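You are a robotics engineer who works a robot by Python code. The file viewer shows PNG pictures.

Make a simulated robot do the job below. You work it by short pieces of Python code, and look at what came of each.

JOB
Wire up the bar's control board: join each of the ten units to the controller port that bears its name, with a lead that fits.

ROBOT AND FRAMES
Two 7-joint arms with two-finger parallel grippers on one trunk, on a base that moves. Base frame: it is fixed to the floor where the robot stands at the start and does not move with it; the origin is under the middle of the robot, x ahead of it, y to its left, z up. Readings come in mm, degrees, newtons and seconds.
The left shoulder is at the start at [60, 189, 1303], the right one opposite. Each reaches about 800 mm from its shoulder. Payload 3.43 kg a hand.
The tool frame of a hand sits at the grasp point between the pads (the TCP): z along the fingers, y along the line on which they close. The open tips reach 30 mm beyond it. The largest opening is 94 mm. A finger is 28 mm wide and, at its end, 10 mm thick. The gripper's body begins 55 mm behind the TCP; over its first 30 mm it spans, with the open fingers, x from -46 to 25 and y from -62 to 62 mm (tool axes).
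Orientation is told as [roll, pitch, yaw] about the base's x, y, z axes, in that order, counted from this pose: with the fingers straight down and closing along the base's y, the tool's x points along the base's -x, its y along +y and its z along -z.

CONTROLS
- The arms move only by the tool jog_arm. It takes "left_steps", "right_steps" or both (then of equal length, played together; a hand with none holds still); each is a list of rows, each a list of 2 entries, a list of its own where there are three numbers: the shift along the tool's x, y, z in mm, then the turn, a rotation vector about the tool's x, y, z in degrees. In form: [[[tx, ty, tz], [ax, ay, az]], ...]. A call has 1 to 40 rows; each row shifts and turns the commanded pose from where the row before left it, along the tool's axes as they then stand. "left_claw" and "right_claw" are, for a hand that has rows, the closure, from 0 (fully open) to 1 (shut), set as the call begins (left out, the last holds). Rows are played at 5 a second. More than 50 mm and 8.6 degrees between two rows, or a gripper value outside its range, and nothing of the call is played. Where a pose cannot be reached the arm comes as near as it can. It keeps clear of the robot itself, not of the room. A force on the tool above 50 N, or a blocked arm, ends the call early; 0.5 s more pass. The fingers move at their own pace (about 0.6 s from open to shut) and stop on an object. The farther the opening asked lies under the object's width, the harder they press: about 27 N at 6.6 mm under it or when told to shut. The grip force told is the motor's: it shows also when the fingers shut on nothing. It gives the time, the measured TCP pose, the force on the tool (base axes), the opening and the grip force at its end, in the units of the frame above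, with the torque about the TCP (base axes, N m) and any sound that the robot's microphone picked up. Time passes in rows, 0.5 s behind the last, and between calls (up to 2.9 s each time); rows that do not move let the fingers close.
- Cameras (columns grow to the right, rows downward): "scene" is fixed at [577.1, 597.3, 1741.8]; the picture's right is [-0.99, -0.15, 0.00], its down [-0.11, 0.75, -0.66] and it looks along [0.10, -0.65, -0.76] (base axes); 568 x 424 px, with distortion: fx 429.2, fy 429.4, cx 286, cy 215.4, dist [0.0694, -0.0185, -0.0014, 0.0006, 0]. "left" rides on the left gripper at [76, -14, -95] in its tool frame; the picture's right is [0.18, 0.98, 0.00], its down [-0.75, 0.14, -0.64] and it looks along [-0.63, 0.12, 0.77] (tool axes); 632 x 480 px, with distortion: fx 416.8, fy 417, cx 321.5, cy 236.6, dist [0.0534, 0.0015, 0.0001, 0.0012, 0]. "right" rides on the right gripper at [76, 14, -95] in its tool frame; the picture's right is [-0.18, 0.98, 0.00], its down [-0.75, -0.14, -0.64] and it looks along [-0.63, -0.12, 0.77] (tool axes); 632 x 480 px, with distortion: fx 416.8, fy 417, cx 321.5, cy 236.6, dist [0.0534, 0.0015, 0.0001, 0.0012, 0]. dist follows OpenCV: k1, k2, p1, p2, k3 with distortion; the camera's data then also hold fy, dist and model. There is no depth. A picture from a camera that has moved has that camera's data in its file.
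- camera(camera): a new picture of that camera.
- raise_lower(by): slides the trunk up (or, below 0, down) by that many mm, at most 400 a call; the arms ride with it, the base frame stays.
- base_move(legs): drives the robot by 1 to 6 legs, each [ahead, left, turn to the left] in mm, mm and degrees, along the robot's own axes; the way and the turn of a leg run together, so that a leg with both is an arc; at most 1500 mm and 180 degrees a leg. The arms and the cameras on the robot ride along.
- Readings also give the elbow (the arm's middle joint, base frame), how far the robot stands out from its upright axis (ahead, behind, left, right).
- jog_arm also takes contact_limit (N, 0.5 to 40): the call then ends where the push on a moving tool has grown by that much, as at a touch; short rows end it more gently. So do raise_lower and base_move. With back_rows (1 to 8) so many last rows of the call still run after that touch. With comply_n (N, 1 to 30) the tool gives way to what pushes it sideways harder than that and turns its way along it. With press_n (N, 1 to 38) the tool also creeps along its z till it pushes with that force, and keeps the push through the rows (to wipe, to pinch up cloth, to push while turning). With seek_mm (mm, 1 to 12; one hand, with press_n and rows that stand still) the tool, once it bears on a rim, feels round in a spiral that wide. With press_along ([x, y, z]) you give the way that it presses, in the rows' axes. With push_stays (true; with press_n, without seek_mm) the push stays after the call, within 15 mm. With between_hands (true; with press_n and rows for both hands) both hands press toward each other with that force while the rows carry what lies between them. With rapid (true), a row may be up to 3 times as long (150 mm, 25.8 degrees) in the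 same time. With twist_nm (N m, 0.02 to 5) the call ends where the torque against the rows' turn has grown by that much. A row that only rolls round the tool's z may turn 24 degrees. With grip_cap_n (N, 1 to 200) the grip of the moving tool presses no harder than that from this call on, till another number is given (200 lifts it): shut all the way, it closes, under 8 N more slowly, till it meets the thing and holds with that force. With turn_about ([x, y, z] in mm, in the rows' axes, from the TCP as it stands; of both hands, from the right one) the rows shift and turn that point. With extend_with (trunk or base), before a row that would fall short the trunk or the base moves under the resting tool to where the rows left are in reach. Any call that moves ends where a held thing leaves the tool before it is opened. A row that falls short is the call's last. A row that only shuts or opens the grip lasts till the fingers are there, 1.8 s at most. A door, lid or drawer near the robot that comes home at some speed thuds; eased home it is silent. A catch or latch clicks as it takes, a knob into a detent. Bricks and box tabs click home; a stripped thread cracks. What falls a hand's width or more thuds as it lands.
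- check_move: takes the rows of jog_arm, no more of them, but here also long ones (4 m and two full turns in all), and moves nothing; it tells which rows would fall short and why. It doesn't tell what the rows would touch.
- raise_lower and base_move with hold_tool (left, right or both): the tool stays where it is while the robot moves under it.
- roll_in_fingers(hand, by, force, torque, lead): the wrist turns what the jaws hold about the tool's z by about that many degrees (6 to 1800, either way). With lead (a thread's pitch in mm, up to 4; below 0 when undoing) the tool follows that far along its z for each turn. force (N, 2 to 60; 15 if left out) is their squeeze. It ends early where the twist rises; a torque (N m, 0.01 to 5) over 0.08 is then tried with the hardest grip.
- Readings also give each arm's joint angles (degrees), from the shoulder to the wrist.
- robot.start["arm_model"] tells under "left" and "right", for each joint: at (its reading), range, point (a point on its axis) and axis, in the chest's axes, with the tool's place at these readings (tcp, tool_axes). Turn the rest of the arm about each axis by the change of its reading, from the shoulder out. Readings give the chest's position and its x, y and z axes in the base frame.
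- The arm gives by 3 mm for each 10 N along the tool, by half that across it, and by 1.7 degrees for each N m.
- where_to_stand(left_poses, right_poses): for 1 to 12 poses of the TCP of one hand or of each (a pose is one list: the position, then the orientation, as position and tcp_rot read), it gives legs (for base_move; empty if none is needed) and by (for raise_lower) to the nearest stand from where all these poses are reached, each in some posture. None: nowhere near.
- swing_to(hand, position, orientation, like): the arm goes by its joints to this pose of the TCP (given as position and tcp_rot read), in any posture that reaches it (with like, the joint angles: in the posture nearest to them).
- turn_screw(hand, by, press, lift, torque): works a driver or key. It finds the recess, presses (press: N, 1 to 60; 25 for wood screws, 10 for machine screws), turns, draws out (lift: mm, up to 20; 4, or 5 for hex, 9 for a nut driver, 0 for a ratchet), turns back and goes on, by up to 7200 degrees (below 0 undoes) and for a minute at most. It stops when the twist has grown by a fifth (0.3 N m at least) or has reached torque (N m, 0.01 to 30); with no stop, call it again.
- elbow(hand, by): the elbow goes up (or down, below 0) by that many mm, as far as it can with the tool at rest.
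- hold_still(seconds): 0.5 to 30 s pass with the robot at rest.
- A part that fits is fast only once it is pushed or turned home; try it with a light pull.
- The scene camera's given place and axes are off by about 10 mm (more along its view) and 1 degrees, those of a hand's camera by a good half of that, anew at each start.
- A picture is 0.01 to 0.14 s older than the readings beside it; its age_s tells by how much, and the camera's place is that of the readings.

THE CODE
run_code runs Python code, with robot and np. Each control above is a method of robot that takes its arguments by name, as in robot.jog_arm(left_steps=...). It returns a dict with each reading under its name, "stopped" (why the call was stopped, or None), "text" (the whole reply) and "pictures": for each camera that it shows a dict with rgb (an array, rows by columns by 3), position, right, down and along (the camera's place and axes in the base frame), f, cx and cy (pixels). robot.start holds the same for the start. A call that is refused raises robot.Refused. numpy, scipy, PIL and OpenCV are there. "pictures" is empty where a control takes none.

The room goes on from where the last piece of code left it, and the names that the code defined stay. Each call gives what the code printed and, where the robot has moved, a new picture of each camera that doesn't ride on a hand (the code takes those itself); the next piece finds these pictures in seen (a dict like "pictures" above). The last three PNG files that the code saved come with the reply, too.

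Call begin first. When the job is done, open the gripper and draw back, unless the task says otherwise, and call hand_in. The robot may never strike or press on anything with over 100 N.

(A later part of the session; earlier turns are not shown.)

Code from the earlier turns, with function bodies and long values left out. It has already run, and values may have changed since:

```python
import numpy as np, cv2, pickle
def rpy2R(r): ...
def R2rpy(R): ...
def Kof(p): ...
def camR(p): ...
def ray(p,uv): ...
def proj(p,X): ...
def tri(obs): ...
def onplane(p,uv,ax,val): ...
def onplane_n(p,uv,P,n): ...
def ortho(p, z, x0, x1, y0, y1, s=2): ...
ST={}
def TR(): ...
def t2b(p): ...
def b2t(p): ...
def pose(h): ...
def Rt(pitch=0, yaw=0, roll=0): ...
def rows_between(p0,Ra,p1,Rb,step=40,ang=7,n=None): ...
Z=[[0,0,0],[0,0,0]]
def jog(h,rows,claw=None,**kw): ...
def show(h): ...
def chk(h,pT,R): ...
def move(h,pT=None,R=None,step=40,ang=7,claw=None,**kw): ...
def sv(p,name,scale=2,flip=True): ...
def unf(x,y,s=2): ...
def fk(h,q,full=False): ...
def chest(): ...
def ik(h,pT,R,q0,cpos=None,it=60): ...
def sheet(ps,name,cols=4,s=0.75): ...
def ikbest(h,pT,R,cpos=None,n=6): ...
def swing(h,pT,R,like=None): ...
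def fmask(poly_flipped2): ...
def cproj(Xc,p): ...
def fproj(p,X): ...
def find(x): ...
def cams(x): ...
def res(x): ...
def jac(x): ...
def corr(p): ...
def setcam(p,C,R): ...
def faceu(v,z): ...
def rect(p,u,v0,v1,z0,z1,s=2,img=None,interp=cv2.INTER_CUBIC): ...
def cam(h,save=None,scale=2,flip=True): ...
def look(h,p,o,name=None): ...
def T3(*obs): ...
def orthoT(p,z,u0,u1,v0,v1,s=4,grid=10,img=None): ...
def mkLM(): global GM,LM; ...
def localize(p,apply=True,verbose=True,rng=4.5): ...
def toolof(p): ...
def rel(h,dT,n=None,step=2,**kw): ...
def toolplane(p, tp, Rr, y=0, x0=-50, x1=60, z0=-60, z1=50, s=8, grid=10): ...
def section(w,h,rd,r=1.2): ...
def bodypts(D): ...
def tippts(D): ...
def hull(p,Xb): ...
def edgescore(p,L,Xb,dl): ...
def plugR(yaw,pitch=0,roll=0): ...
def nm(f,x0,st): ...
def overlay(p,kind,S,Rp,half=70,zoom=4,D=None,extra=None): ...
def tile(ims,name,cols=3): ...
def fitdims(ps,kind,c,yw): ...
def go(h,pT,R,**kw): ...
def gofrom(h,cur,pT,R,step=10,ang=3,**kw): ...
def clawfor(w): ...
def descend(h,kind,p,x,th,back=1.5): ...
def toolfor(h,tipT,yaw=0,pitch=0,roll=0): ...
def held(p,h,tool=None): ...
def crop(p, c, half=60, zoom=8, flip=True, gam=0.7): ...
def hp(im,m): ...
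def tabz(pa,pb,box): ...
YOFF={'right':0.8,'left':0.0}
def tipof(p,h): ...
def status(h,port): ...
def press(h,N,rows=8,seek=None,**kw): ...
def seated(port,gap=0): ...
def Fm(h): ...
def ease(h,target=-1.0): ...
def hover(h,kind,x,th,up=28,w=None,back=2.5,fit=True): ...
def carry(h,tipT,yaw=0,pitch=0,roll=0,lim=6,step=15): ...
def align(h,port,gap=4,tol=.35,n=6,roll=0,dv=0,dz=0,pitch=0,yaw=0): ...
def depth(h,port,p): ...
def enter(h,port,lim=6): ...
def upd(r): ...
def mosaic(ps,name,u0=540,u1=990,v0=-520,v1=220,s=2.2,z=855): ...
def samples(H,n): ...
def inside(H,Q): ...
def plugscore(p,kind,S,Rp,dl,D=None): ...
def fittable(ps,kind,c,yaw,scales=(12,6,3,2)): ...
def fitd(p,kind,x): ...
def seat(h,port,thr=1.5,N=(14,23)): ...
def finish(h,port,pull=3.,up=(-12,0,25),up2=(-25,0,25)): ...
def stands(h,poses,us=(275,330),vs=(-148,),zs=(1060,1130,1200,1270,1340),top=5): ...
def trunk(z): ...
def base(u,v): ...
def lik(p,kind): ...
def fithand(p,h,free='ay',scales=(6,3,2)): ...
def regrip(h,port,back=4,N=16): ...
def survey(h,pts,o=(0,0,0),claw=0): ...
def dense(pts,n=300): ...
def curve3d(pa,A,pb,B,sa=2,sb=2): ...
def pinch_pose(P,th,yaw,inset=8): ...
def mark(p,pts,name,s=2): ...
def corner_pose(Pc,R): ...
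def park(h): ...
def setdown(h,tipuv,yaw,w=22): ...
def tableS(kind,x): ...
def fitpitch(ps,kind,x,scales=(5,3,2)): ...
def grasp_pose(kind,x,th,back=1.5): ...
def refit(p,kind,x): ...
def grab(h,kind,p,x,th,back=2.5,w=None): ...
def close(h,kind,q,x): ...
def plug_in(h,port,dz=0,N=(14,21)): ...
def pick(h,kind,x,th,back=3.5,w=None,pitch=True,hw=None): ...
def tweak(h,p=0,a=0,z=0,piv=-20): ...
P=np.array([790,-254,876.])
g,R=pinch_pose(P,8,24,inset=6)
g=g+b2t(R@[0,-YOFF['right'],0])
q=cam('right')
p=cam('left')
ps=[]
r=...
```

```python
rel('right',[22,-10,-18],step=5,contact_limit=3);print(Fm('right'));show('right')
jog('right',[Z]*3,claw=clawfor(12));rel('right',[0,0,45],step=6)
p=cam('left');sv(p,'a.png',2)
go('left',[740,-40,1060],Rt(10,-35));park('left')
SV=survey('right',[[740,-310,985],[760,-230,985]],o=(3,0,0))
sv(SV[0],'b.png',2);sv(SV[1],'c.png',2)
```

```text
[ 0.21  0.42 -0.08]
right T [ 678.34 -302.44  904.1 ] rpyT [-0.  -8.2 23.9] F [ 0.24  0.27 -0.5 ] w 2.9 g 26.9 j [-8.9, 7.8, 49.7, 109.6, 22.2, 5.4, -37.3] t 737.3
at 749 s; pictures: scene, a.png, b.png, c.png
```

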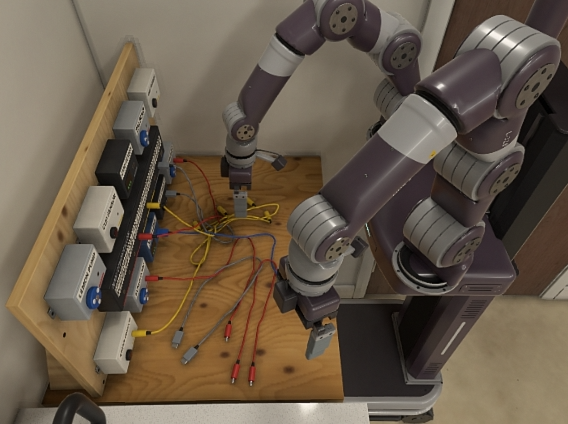

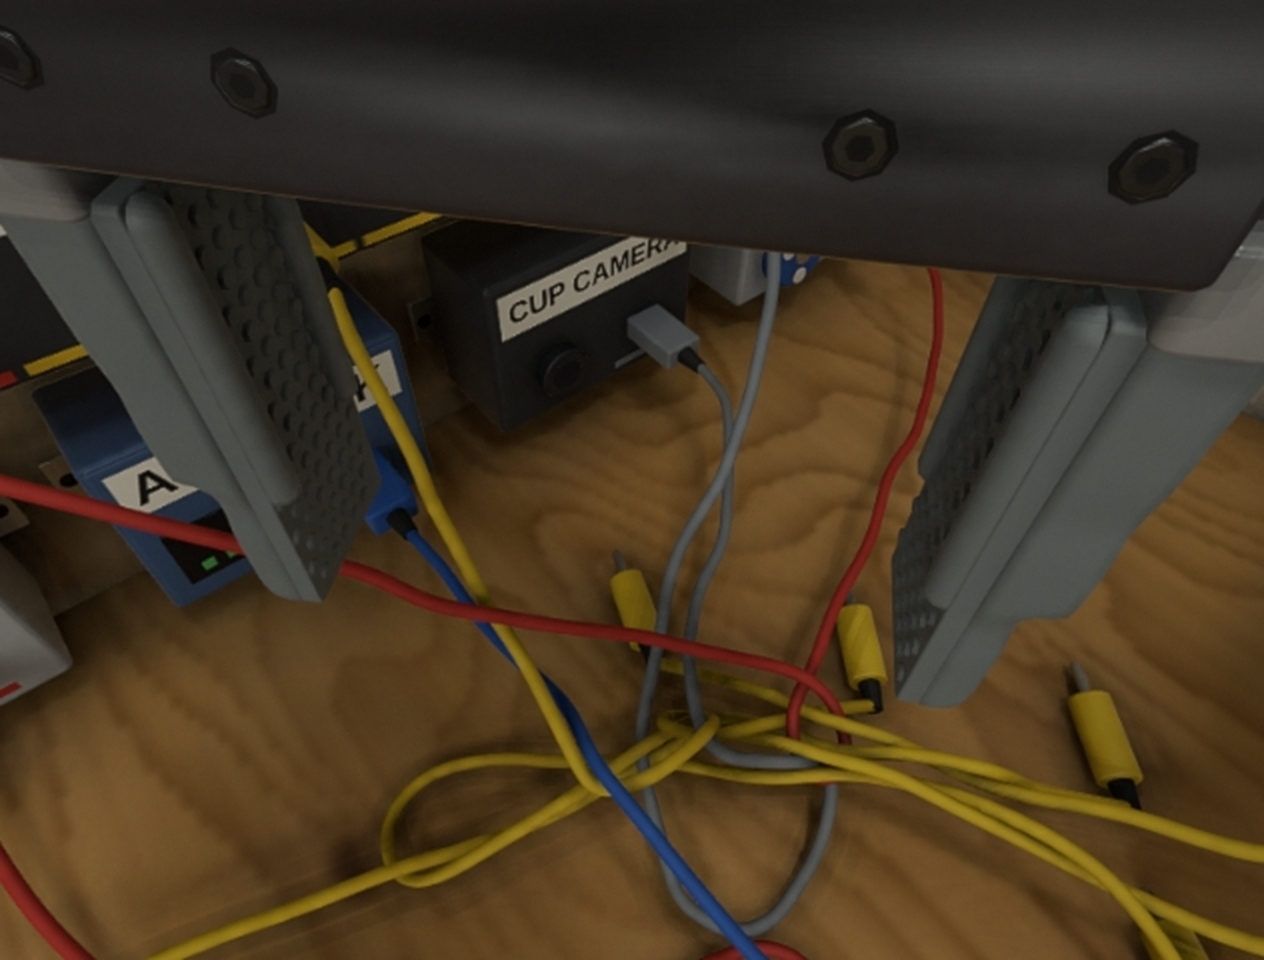

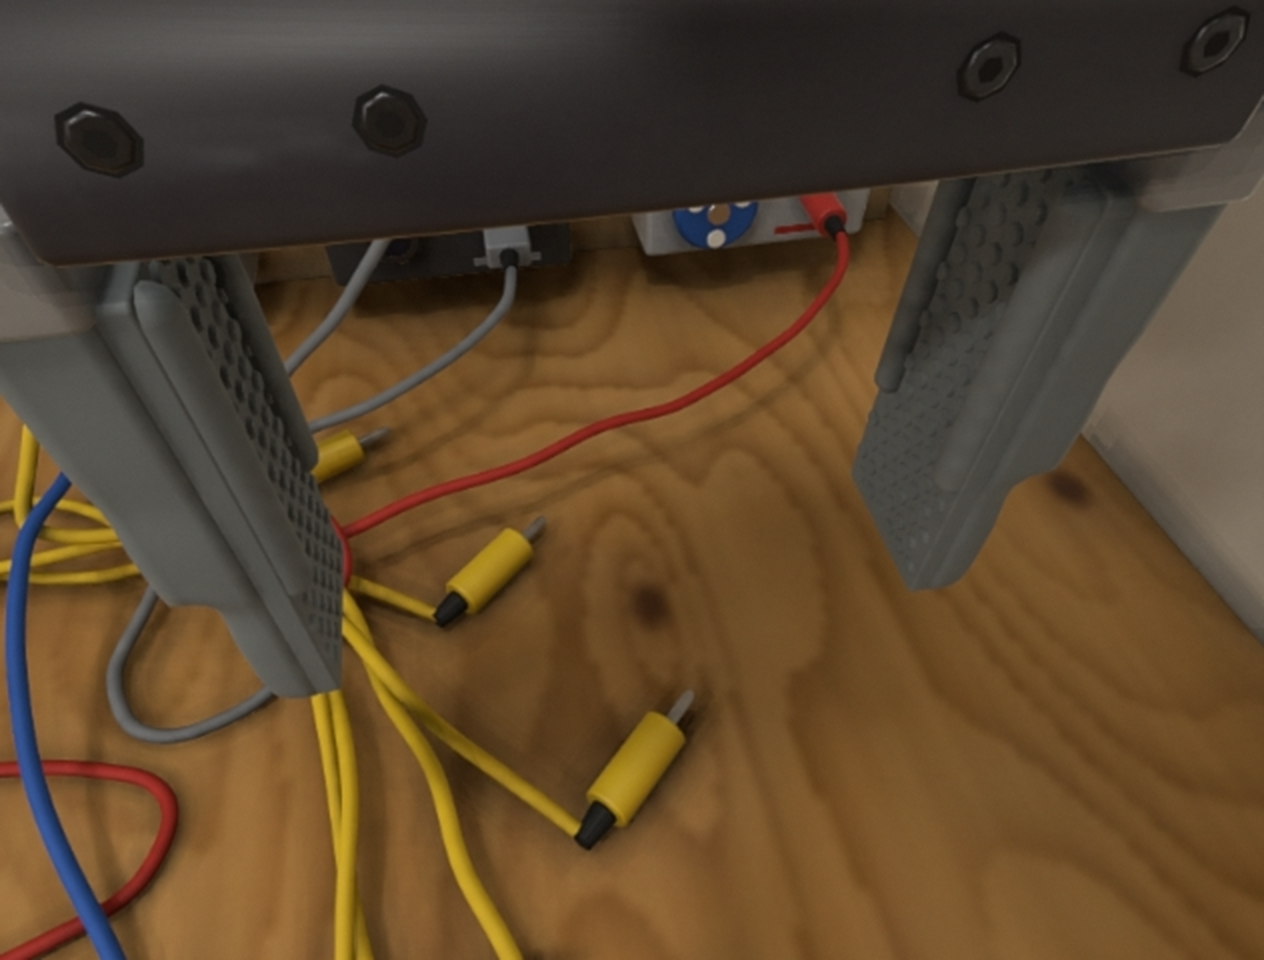

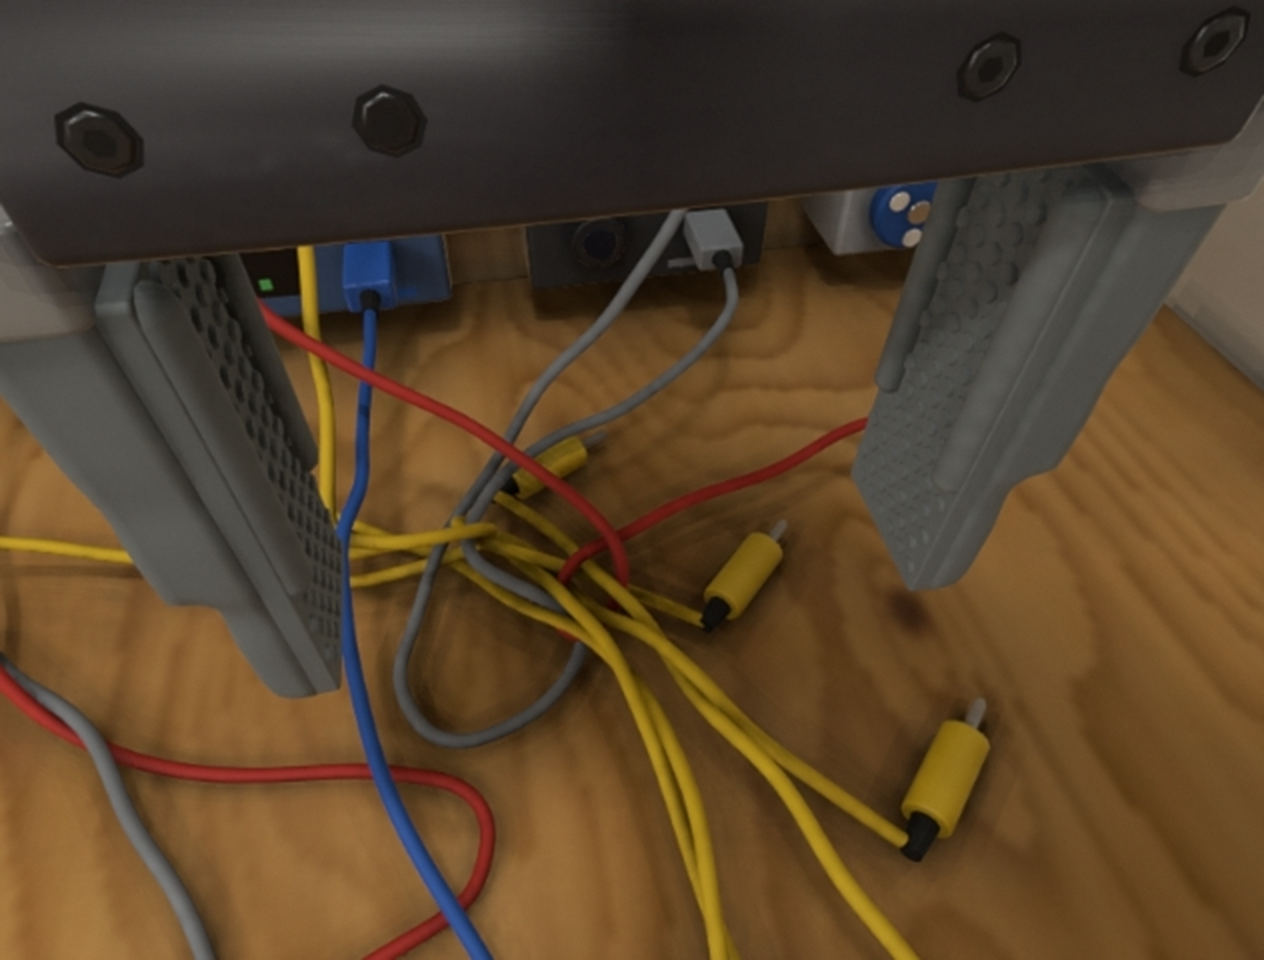

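```python
SV+=survey('right',[[700,-270,975]],o=(-5,0,0))
sv(SV[2],'a.png',2);crop(SV[1],(290,295),half=75,zoom=8).save('b.png');crop(p,(395,355),half=75,zoom=8).save('c.png')
```

```text
at 750 s; pictures: scene, a.png, b.png, c.png
```

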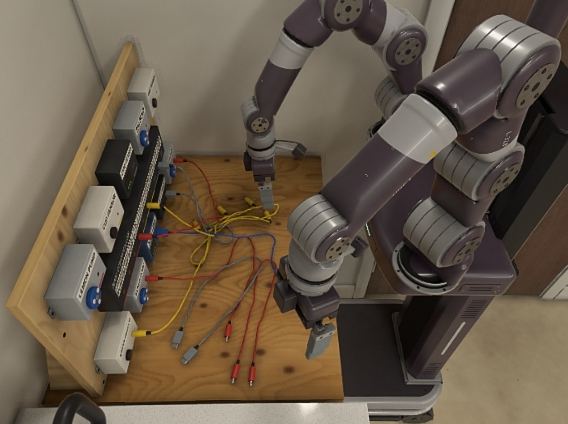

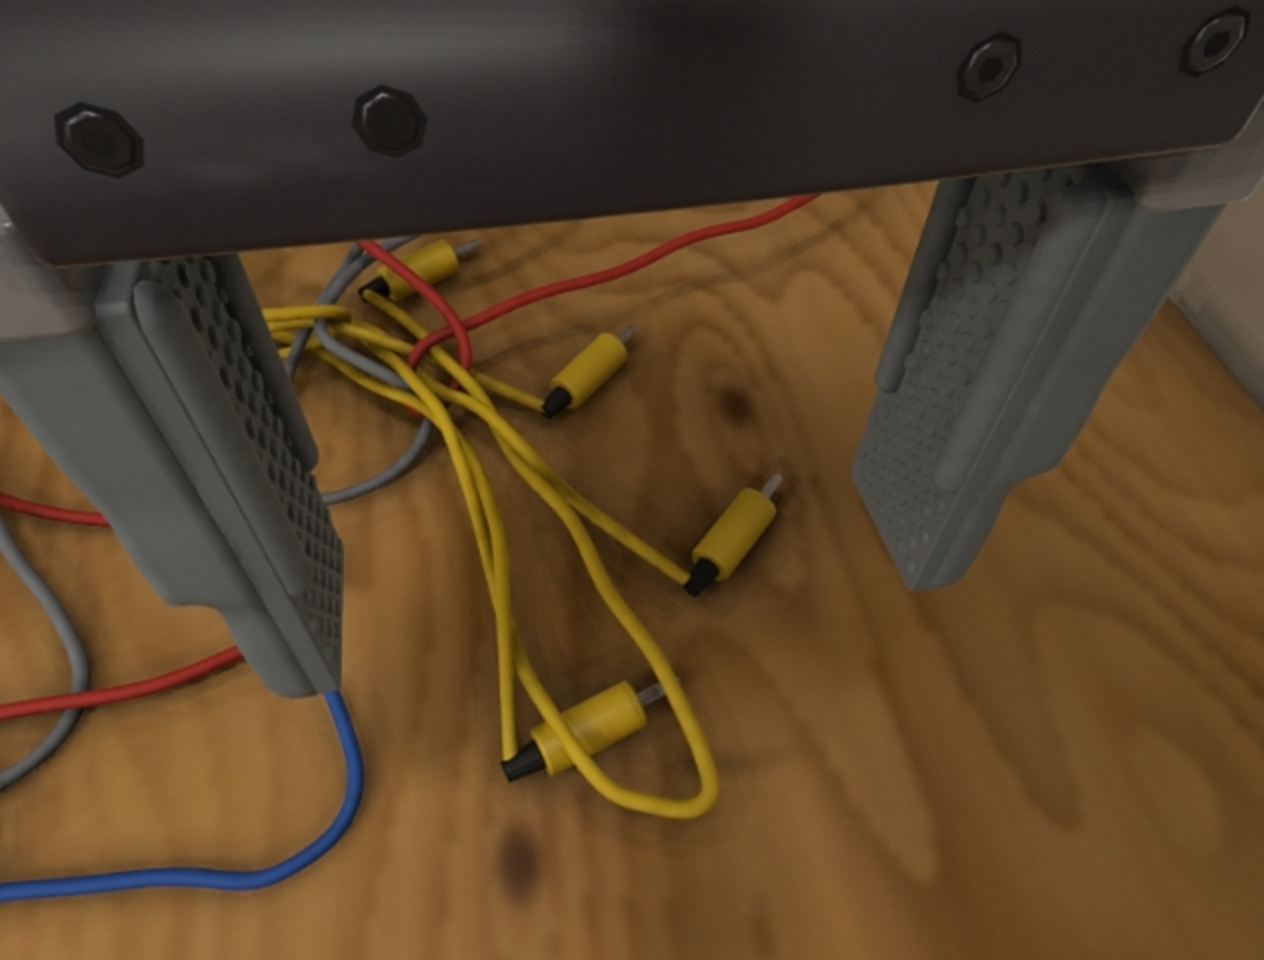

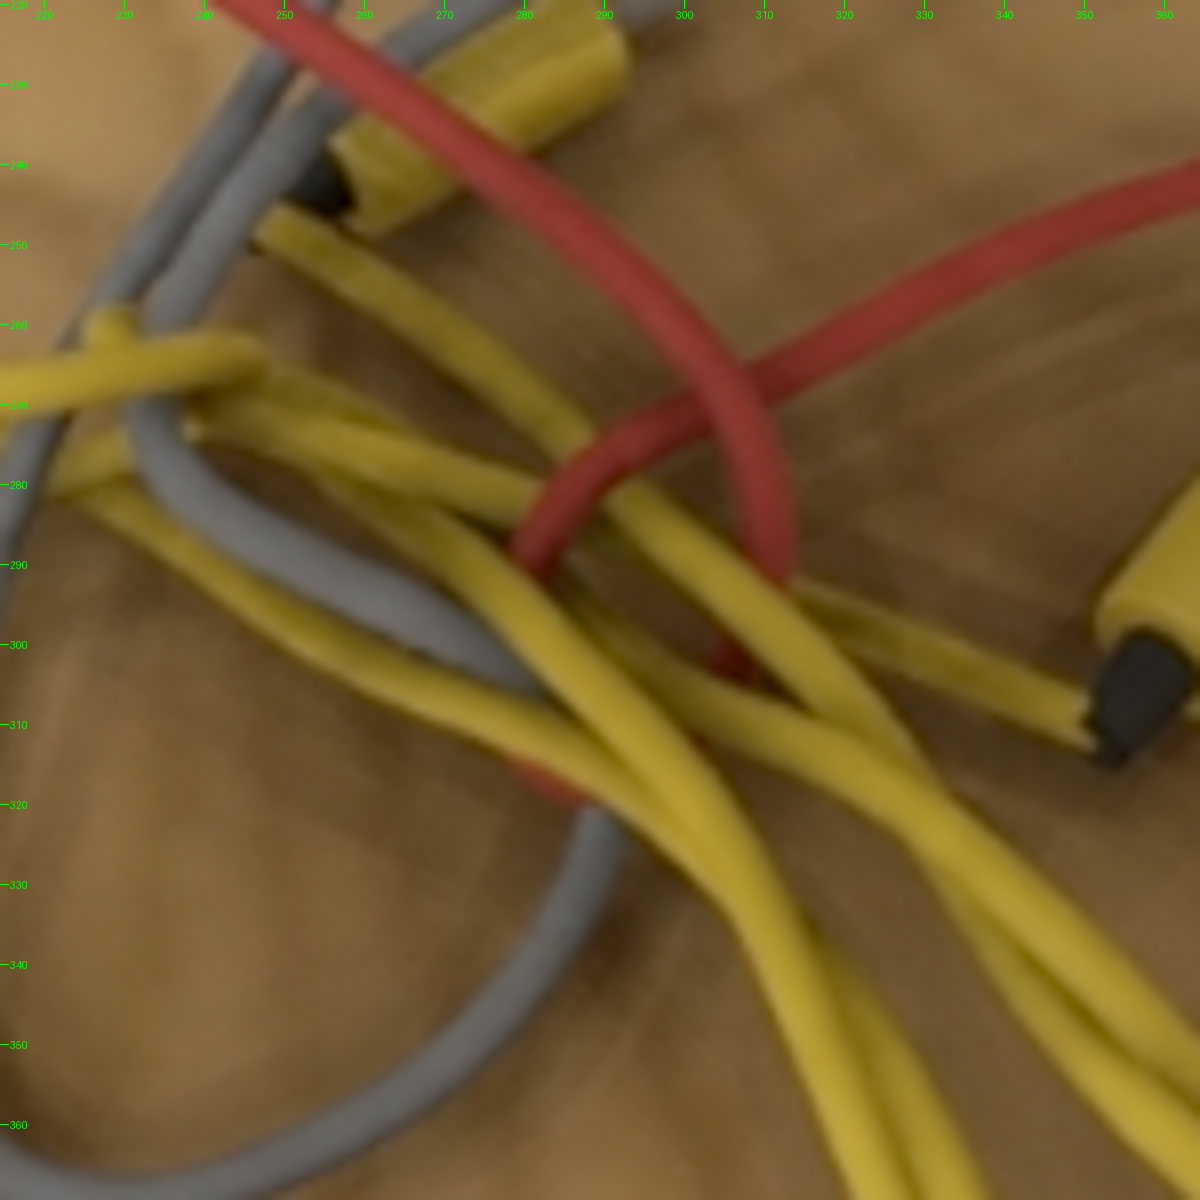

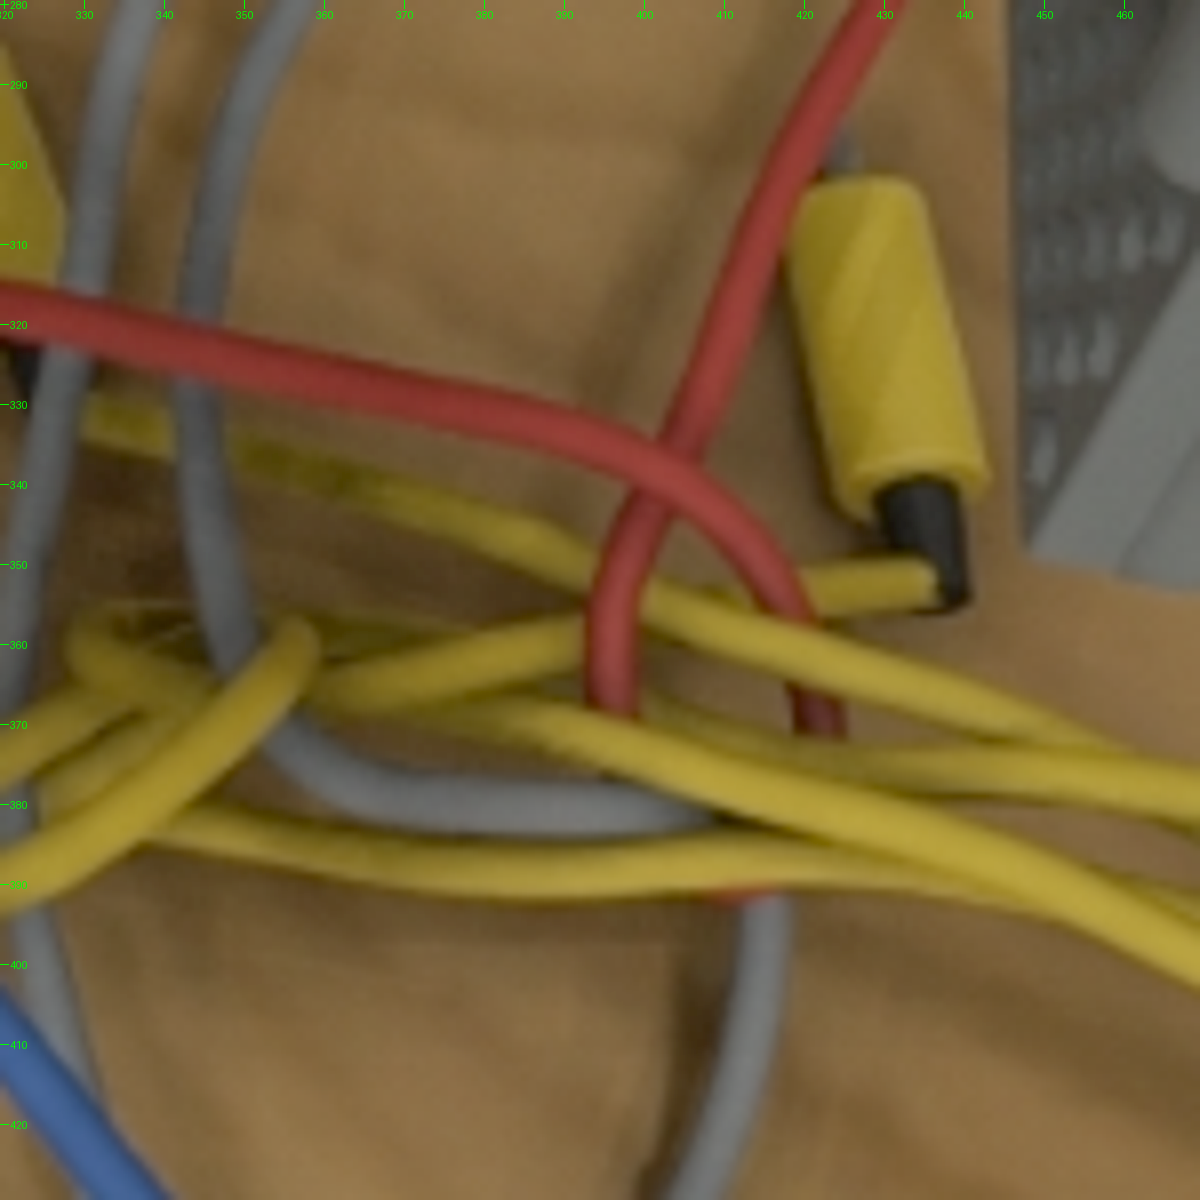

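```python
A,B,C=SV
print('YR tip',T3((A,(388,432)),(B,(607,433)),(C,(479,245)),(p,(616,553))))
x,s=fittable([B,C],'yel',(890,-240),-55);print(x,s,fitpitch([B,C],'yel',x))
print('gray u');curve3d(B,[(728,275),(728,315),(680,370),(620,410),(560,435),(515,465),(480,505),(466,545)],p,[(703,368),(727,410),(727,470),(722,540),(697,600),(690,650),(692,700),(705,735),(740,758)])
print('gray c');curve3d(B,[(670,225),(630,290),(580,345),(535,395),(505,450),(460,515),(430,575)],p,[(772,260),(765,330),(745,410),(720,480),(685,540),(665,600),(655,670),(643,730),(645,790)])
print('red c');curve3d(B,[(290,335),(380,382),(470,425),(540,475),(600,520),(622,565)],p,[(10,487),(230,545),(350,572),(450,608),(550,626),(650,640),(750,660),(810,680),(835,710),(845,740)])
print('red u');curve3d(B,[(568,575),(590,550),(630,530),(700,495),(780,465),(850,428)],p,[(793,735),(795,700),(815,660),(840,600),(875,540),(890,480),(920,430),(935,350),(937,280)])
xYL,s=fittable([A,B,C],'yel',(840,-285),-45);print('YL',xYL,s,fitpitch([A,B,C],'yel',xYL))
xA,s=fittable([A,B,C],'yel',(780,-320),-40);print('Y3a',xA,s,fitpitch([A,B,C],'yel',xA))
print(b2t(onplane(C,unf(590,725),2,856)) if 0 else '')
xB,s=fittable([C],'yel',(725,-275),-65,scales=(20,12,6,3,2));print('Y3b',xB,s,fitpitch([C],'yel',xB))
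tile([overlay(B,'yel',*tableS('yel',x),half=50),overlay(B,'yel',*tableS('yel',xYL),half=50),overlay(B,'yel',*tableS('yel',xA),half=50),overlay(C,'yel',*tableS('yel',xB),half=50)],'fit.png',cols=4)
mosaic([B,A,C],'o.png',u0=650,u1=960,v0=-420,v1=-80,s=3.5,z=858)
```

```text
YR tip (array([ 918.21, -250.73,  835.94]), np.float64(5.4))
[ 884.32 -227.71  -65.39] 0.4272882511227085 (array([ 884.3 , -227.72,  -65.31,   -0.09]), 0.43)
gray u
(728, 275) [([929.0, -304.0, 898.0], np.float64(-0.2))]
(728, 315) [([913.0, -300.0, 892.0], np.float64(-0.1))]
(680, 370) [([888.0, -276.0, 891.0], np.float64(-0.4))]
(620, 410) [([866.0, -251.0, 897.0], np.float64(-0.5))]
(560, 435) [([855.0, -230.0, 900.0], np.float64(-0.4))]
(515, 465) [([843.0, -216.0, 903.0], np.float64(-0.1))]
(480, 505) [([830.0, -205.0, 902.0], np.float64(-0.1))]
(466, 545) [([816.0, -200.0, 903.0], np.float64(-0.1))]
gray c
(670, 225) [([877.0, -267.0, 952.0], np.float64(-0.2))]
(630, 290) [([870.0, -255.0, 937.0], np.float64(-0.3))]
(580, 345) [([866.0, -239.0, 924.0], np.float64(-0.3))]
(535, 395) [([861.0, -224.0, 911.0], np.float64(-0.2))]
(505, 450) [([854.0, -214.0, 898.0], np.float64(-0.5))]
(460, 515) [([841.0, -198.0, 887.0], np.float64(-0.1))]
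(430, 575) [([830.0, -187.0, 875.0], np.float64(-0.2))]
red c
(290, 335) [([783.0, -185.0, 997.0], np.float64(-0.3))]
(380, 382) [([865.0, -182.0, 920.0], np.float64(0.1)), ([789.0, -195.0, 981.0], np.float64(-0.0))]
(470, 425) [([812.0, -207.0, 947.0], np.float64(0.0)), ([804.0, -207.0, 955.0], np.float64(-0.0))]
(540, 475) [([814.0, -220.0, 926.0], np.float64(0.9))]
(600, 520) [([823.0, -236.0, 896.0], np.float64(1.6))]
(622, 565) [([953.0, -268.0, 699.0], np.float64(0.2)), ([809.0, -240.0, 893.0], np.float64(-0.2))]
red u
(568, 575) [([808.0, -225.0, 893.0], np.float64(0.3))]
(590, 550) [([813.0, -232.0, 896.0], np.float64(0.1))]
(630, 530) [([817.0, -244.0, 897.0], np.float64(0.3))]
(700, 495) [([827.0, -266.0, 896.0], np.float64(0.2))]
(780, 465) [([835.0, -293.0, 894.0], np.float64(0.1))]
(850, 428) [([851.0, -322.0, 889.0], np.float64(0.3))]
YL [ 823.76 -282.38  -47.98] 0.3912128137502209 (array([ 823.76, -282.39,  -47.96,   -0.  ]), 0.39)
Y3a [ 777.31 -328.99  -36.44] 0.056503787401619106 (array([ 777.32, -328.99,  -36.42,    0.01]), 0.06)

Y3b [ 731.71 -272.   -159.13] 0.13025997579097748 (array([ 730.23, -271.92, -156.43,    9.26]), 0.13)
at 750 s; pictures: fit.png, o.png
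```

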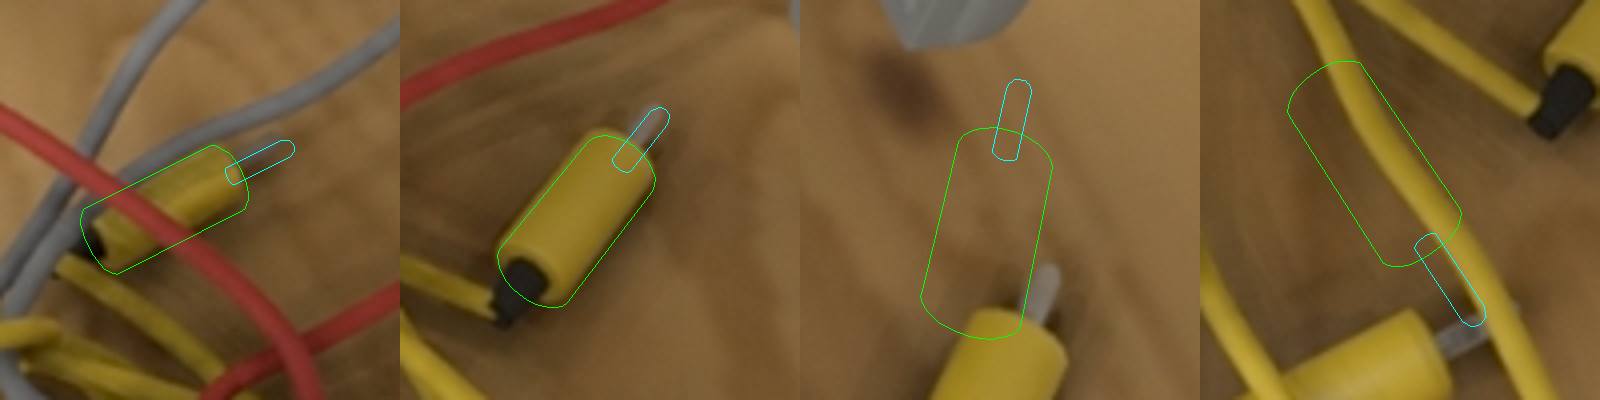

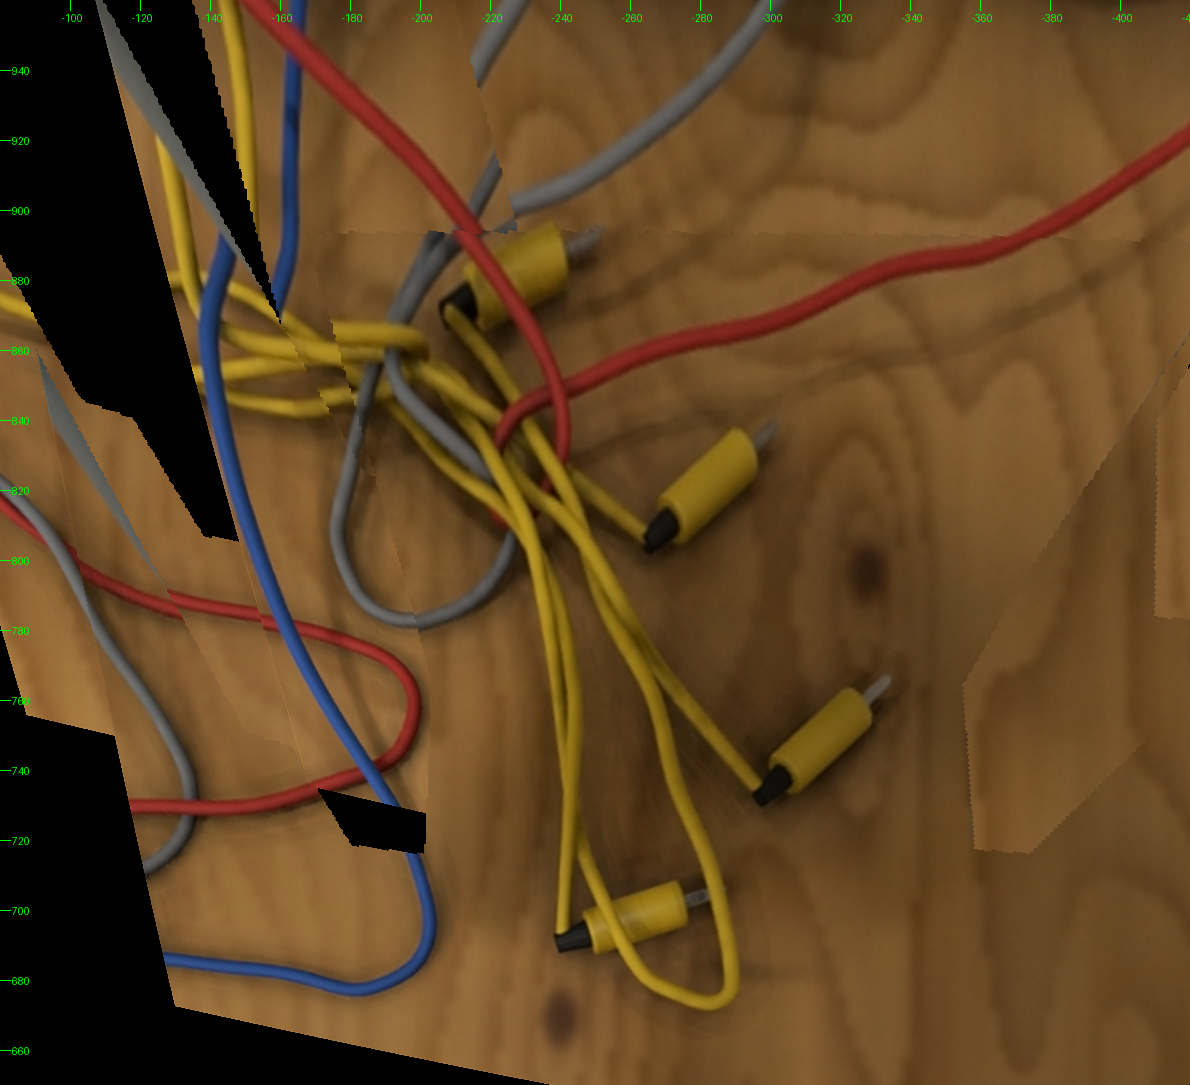

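```python
curve3d(C,[(500,430),(540,480),(575,520),(600,580),(635,630),(670,680),(700,750)],A,[(345,595),(375,670),(410,730),(438,780),(450,850),(480,905),(510,955)])
curve3d(C,[(540,480),(575,520),(600,580),(635,630)],B,[(640,615),(690,690),(740,740),(785,790),(820,855),(865,910),(905,955)])
```

```text
(500, 430) [([787.0, -249.0, 874.0], np.float64(0.2))]
(540, 480) [([765.0, -259.0, 876.0], np.float64(0.0))]
(575, 520) [([748.0, -266.0, 879.0], np.float64(0.0))]
(600, 580) [([727.0, -269.0, 882.0], np.float64(0.1))]
(635, 630) [([714.0, -276.0, 877.0], np.float64(0.2))]
(670, 680) [([704.0, -281.0, 874.0], np.float64(7.5))]
(700, 750) [([690.0, -282.0, 894.0], np.float64(24.7))]
(540, 480) [([759.0, -258.0, 884.0], np.float64(-0.0))]
(575, 520) [([748.0, -266.0, 879.0], np.float64(-0.1))]
(600, 580) [([725.0, -269.0, 885.0], np.float64(-0.0))]
(635, 630) [([708.0, -275.0, 890.0], np.float64(-1.0))]
at 750 s; pictures: none, as the robot has not moved
```

```python
P=np.array([734,-268,881.]);g,R=pinch_pose(P,5,12,inset=7);g=g+b2t(R@[0,-YOFF['right'],0])
go('right',g+[-3,0,50],R,claw=clawfor(14));go('right',g+[0,0,18],R,step=10);jog('right',[Z]);p=cam('right')
r=jog('right',rows_between(*toolof(p),t2b(g),R,3,2)+[Z],contact_limit=2.5);q=cam('right');sv(q,'a.png',1.5)
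jog('right',[Z]*4,claw=1);print('w',ST['right_width'])
if ST['right_width']>2:
    r=rel('right',[-45,-8,3],step=5,contact_limit=2.5);print(r['stopped'],Fm('right'))
    go('left',[740,-40,1060],Rt(10,-35));go('left',[825,-175,1030],Rt(0,-50));jog('left',[Z]);p=cam('left');sv(p,'h.png',2);crop(p,(385,345),half=75,zoom=7).save('b.png')
```

```text
w 3.2
None [ 1.11  0.17 -0.01]
at 764 s; pictures: scene, a.png, h.png, b.png
```

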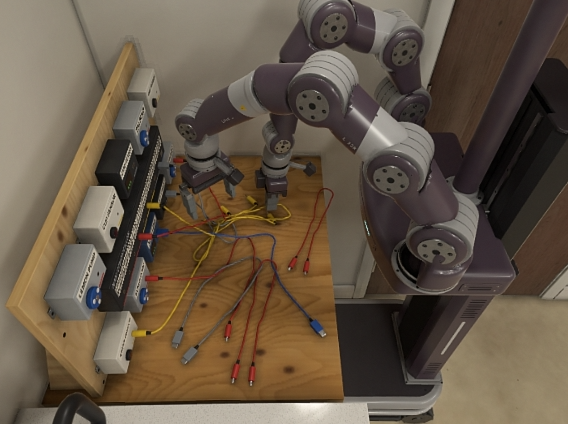

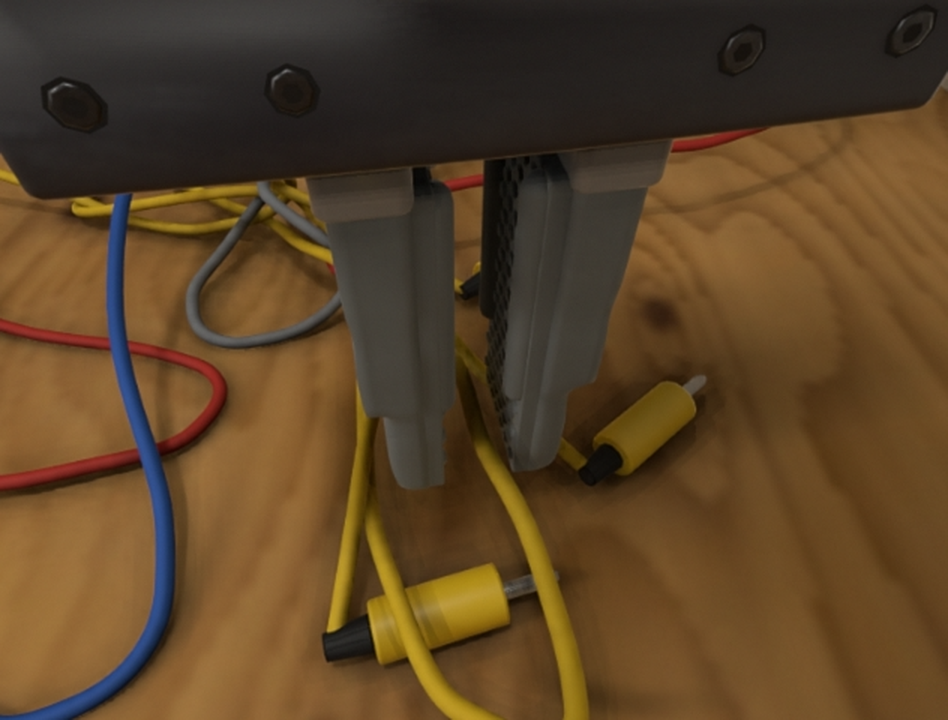

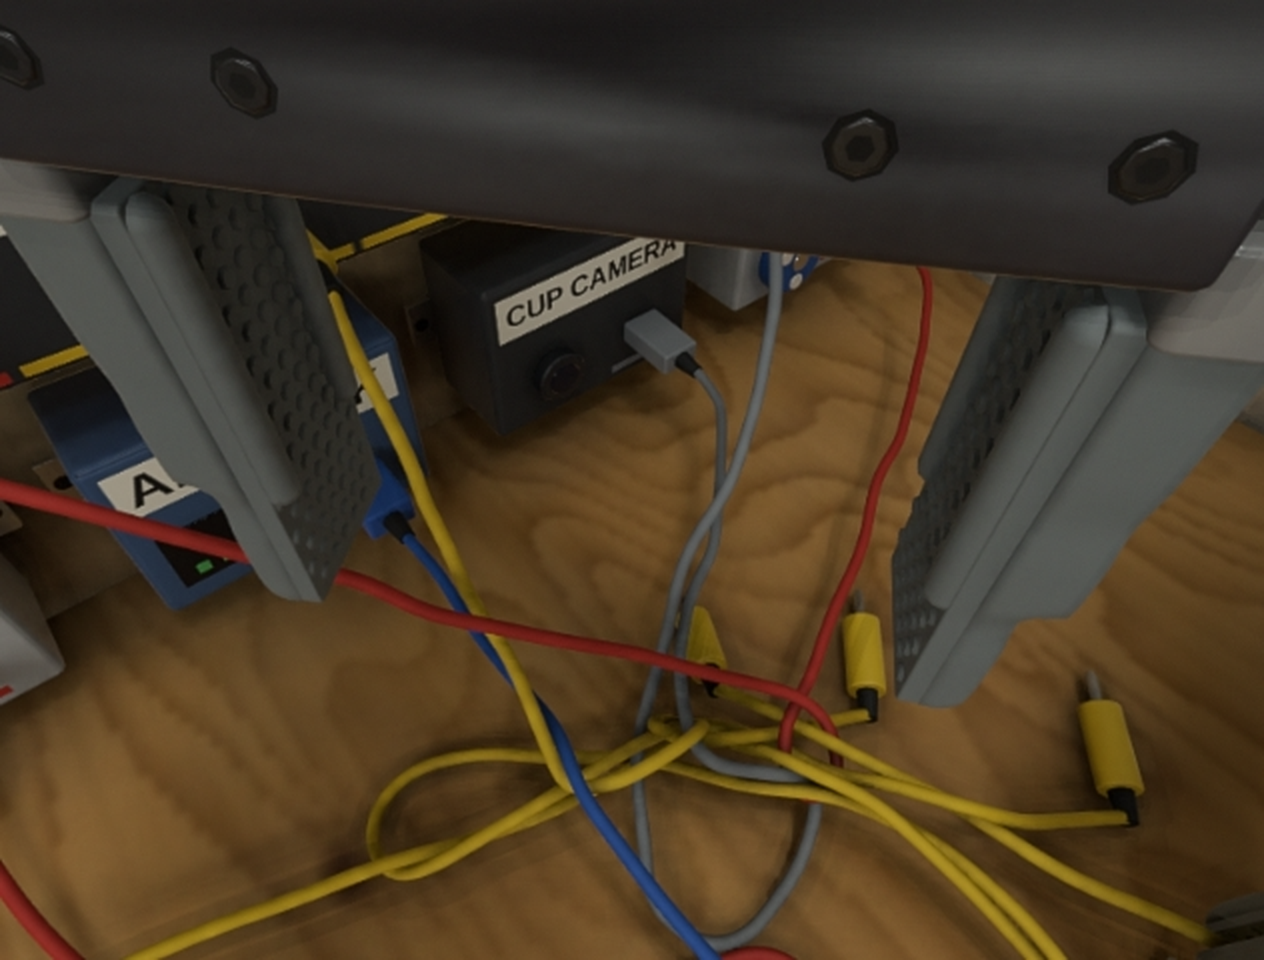

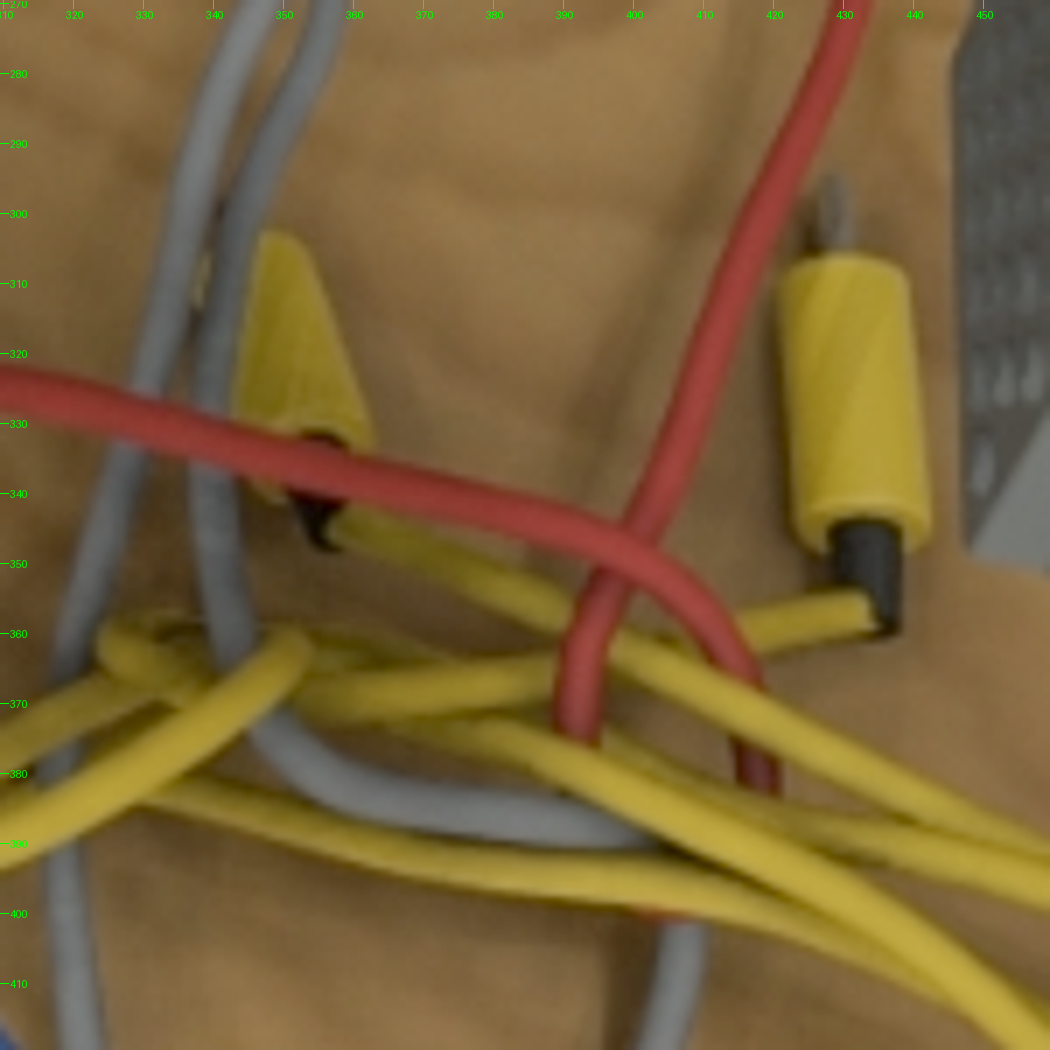

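```python
ims=[]
for i in range(4):
    r=rel('right',[-14,-3,3],step=4,contact_limit=2.);F=Fm('right');print(r['stopped'],F);p=cam('left');ims.append(crop(p,(400,360),half=65,zoom=5))
    if r['stopped'] or np.linalg.norm(F)>2.6: break
tile(ims,'b.png',cols=2);sv(p,'h.png',1.5)
```

```text
None [0.61 0.3  0.2 ]
None [ 1.37  0.61 -0.2 ]
None [ 1.63  0.51 -0.36]
None [ 3.03  1.17 -0.31]
at 773 s; pictures: scene, b.png, h.png
```

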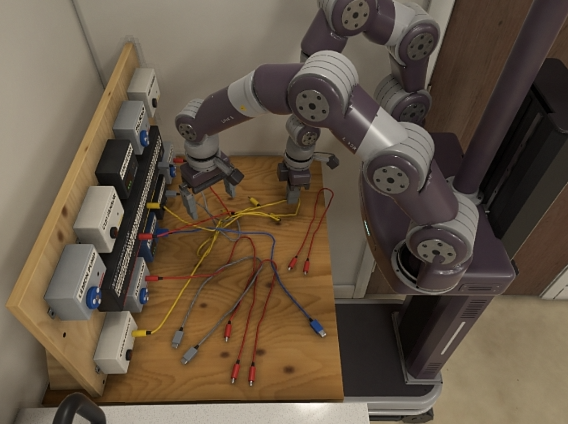

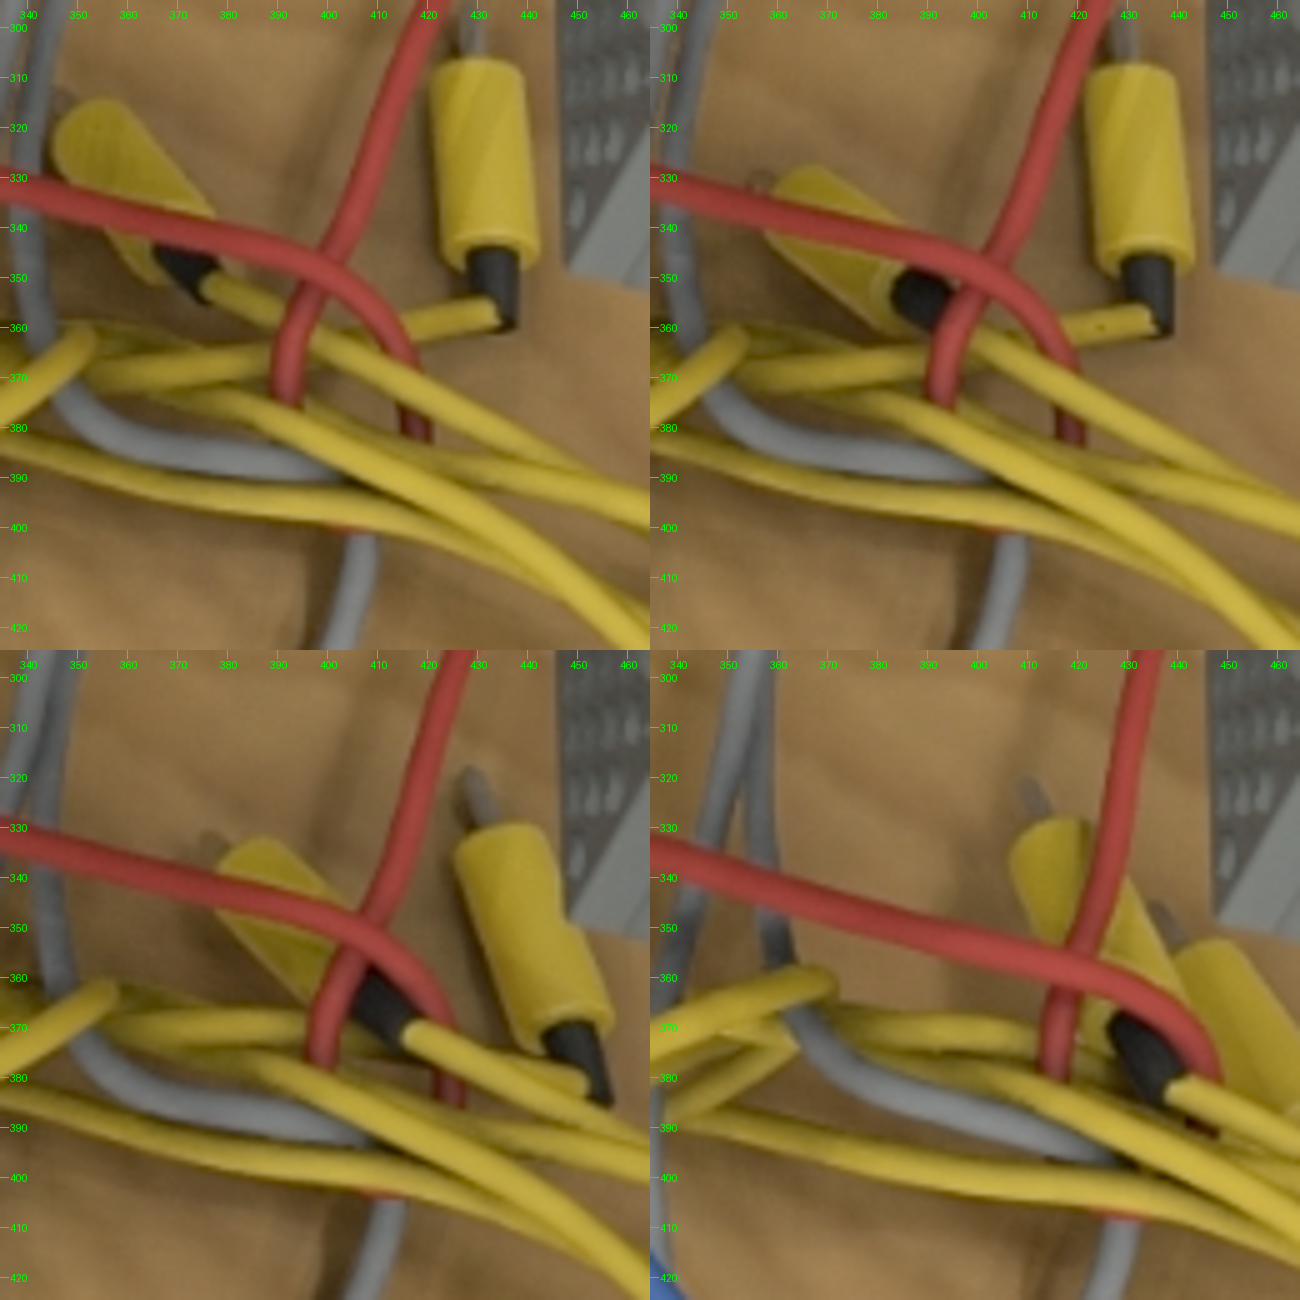

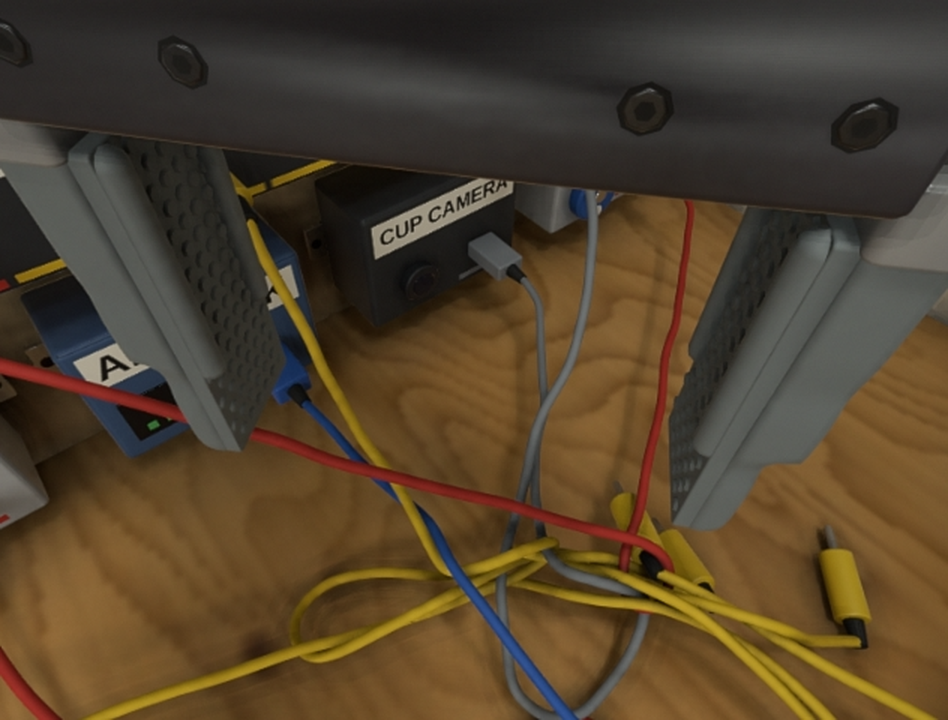

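```python
show('right');sv(cam('right'),'a.png',1.5)
ims=[]
for d in ([14,3,0],[0,35,5],[-3,35,5],[-10,5,0]):
    r=rel('right',d,step=5,contact_limit=2.);F=Fm('right');print(r['stopped'],F);p=cam('left');ims.append(crop(p,(410,370),half=65,zoom=5))
    if r['stopped'] or np.linalg.norm(F)>3: break
tile(ims,'b.png',cols=2);sv(p,'h.png',1.5)
```

```text
right T [ 633.52 -289.47  919.4 ] rpyT [ 0.1 -5.1 12. ] F [ 2.54  0.71 -0.7 ] w 3.2 g 26.9 j [-15.4, 8.2, 41.8, 122.6, -8.0, 2.2, 11.1] t 772.9
None [0.36 0.52 0.07]
None [ 0.33  0.1  -0.08]
None [ 1.08 -0.17  0.1 ]
None [ 1.24 -0.54 -0.44]
at 782 s; pictures: scene, a.png, b.png, h.png
```

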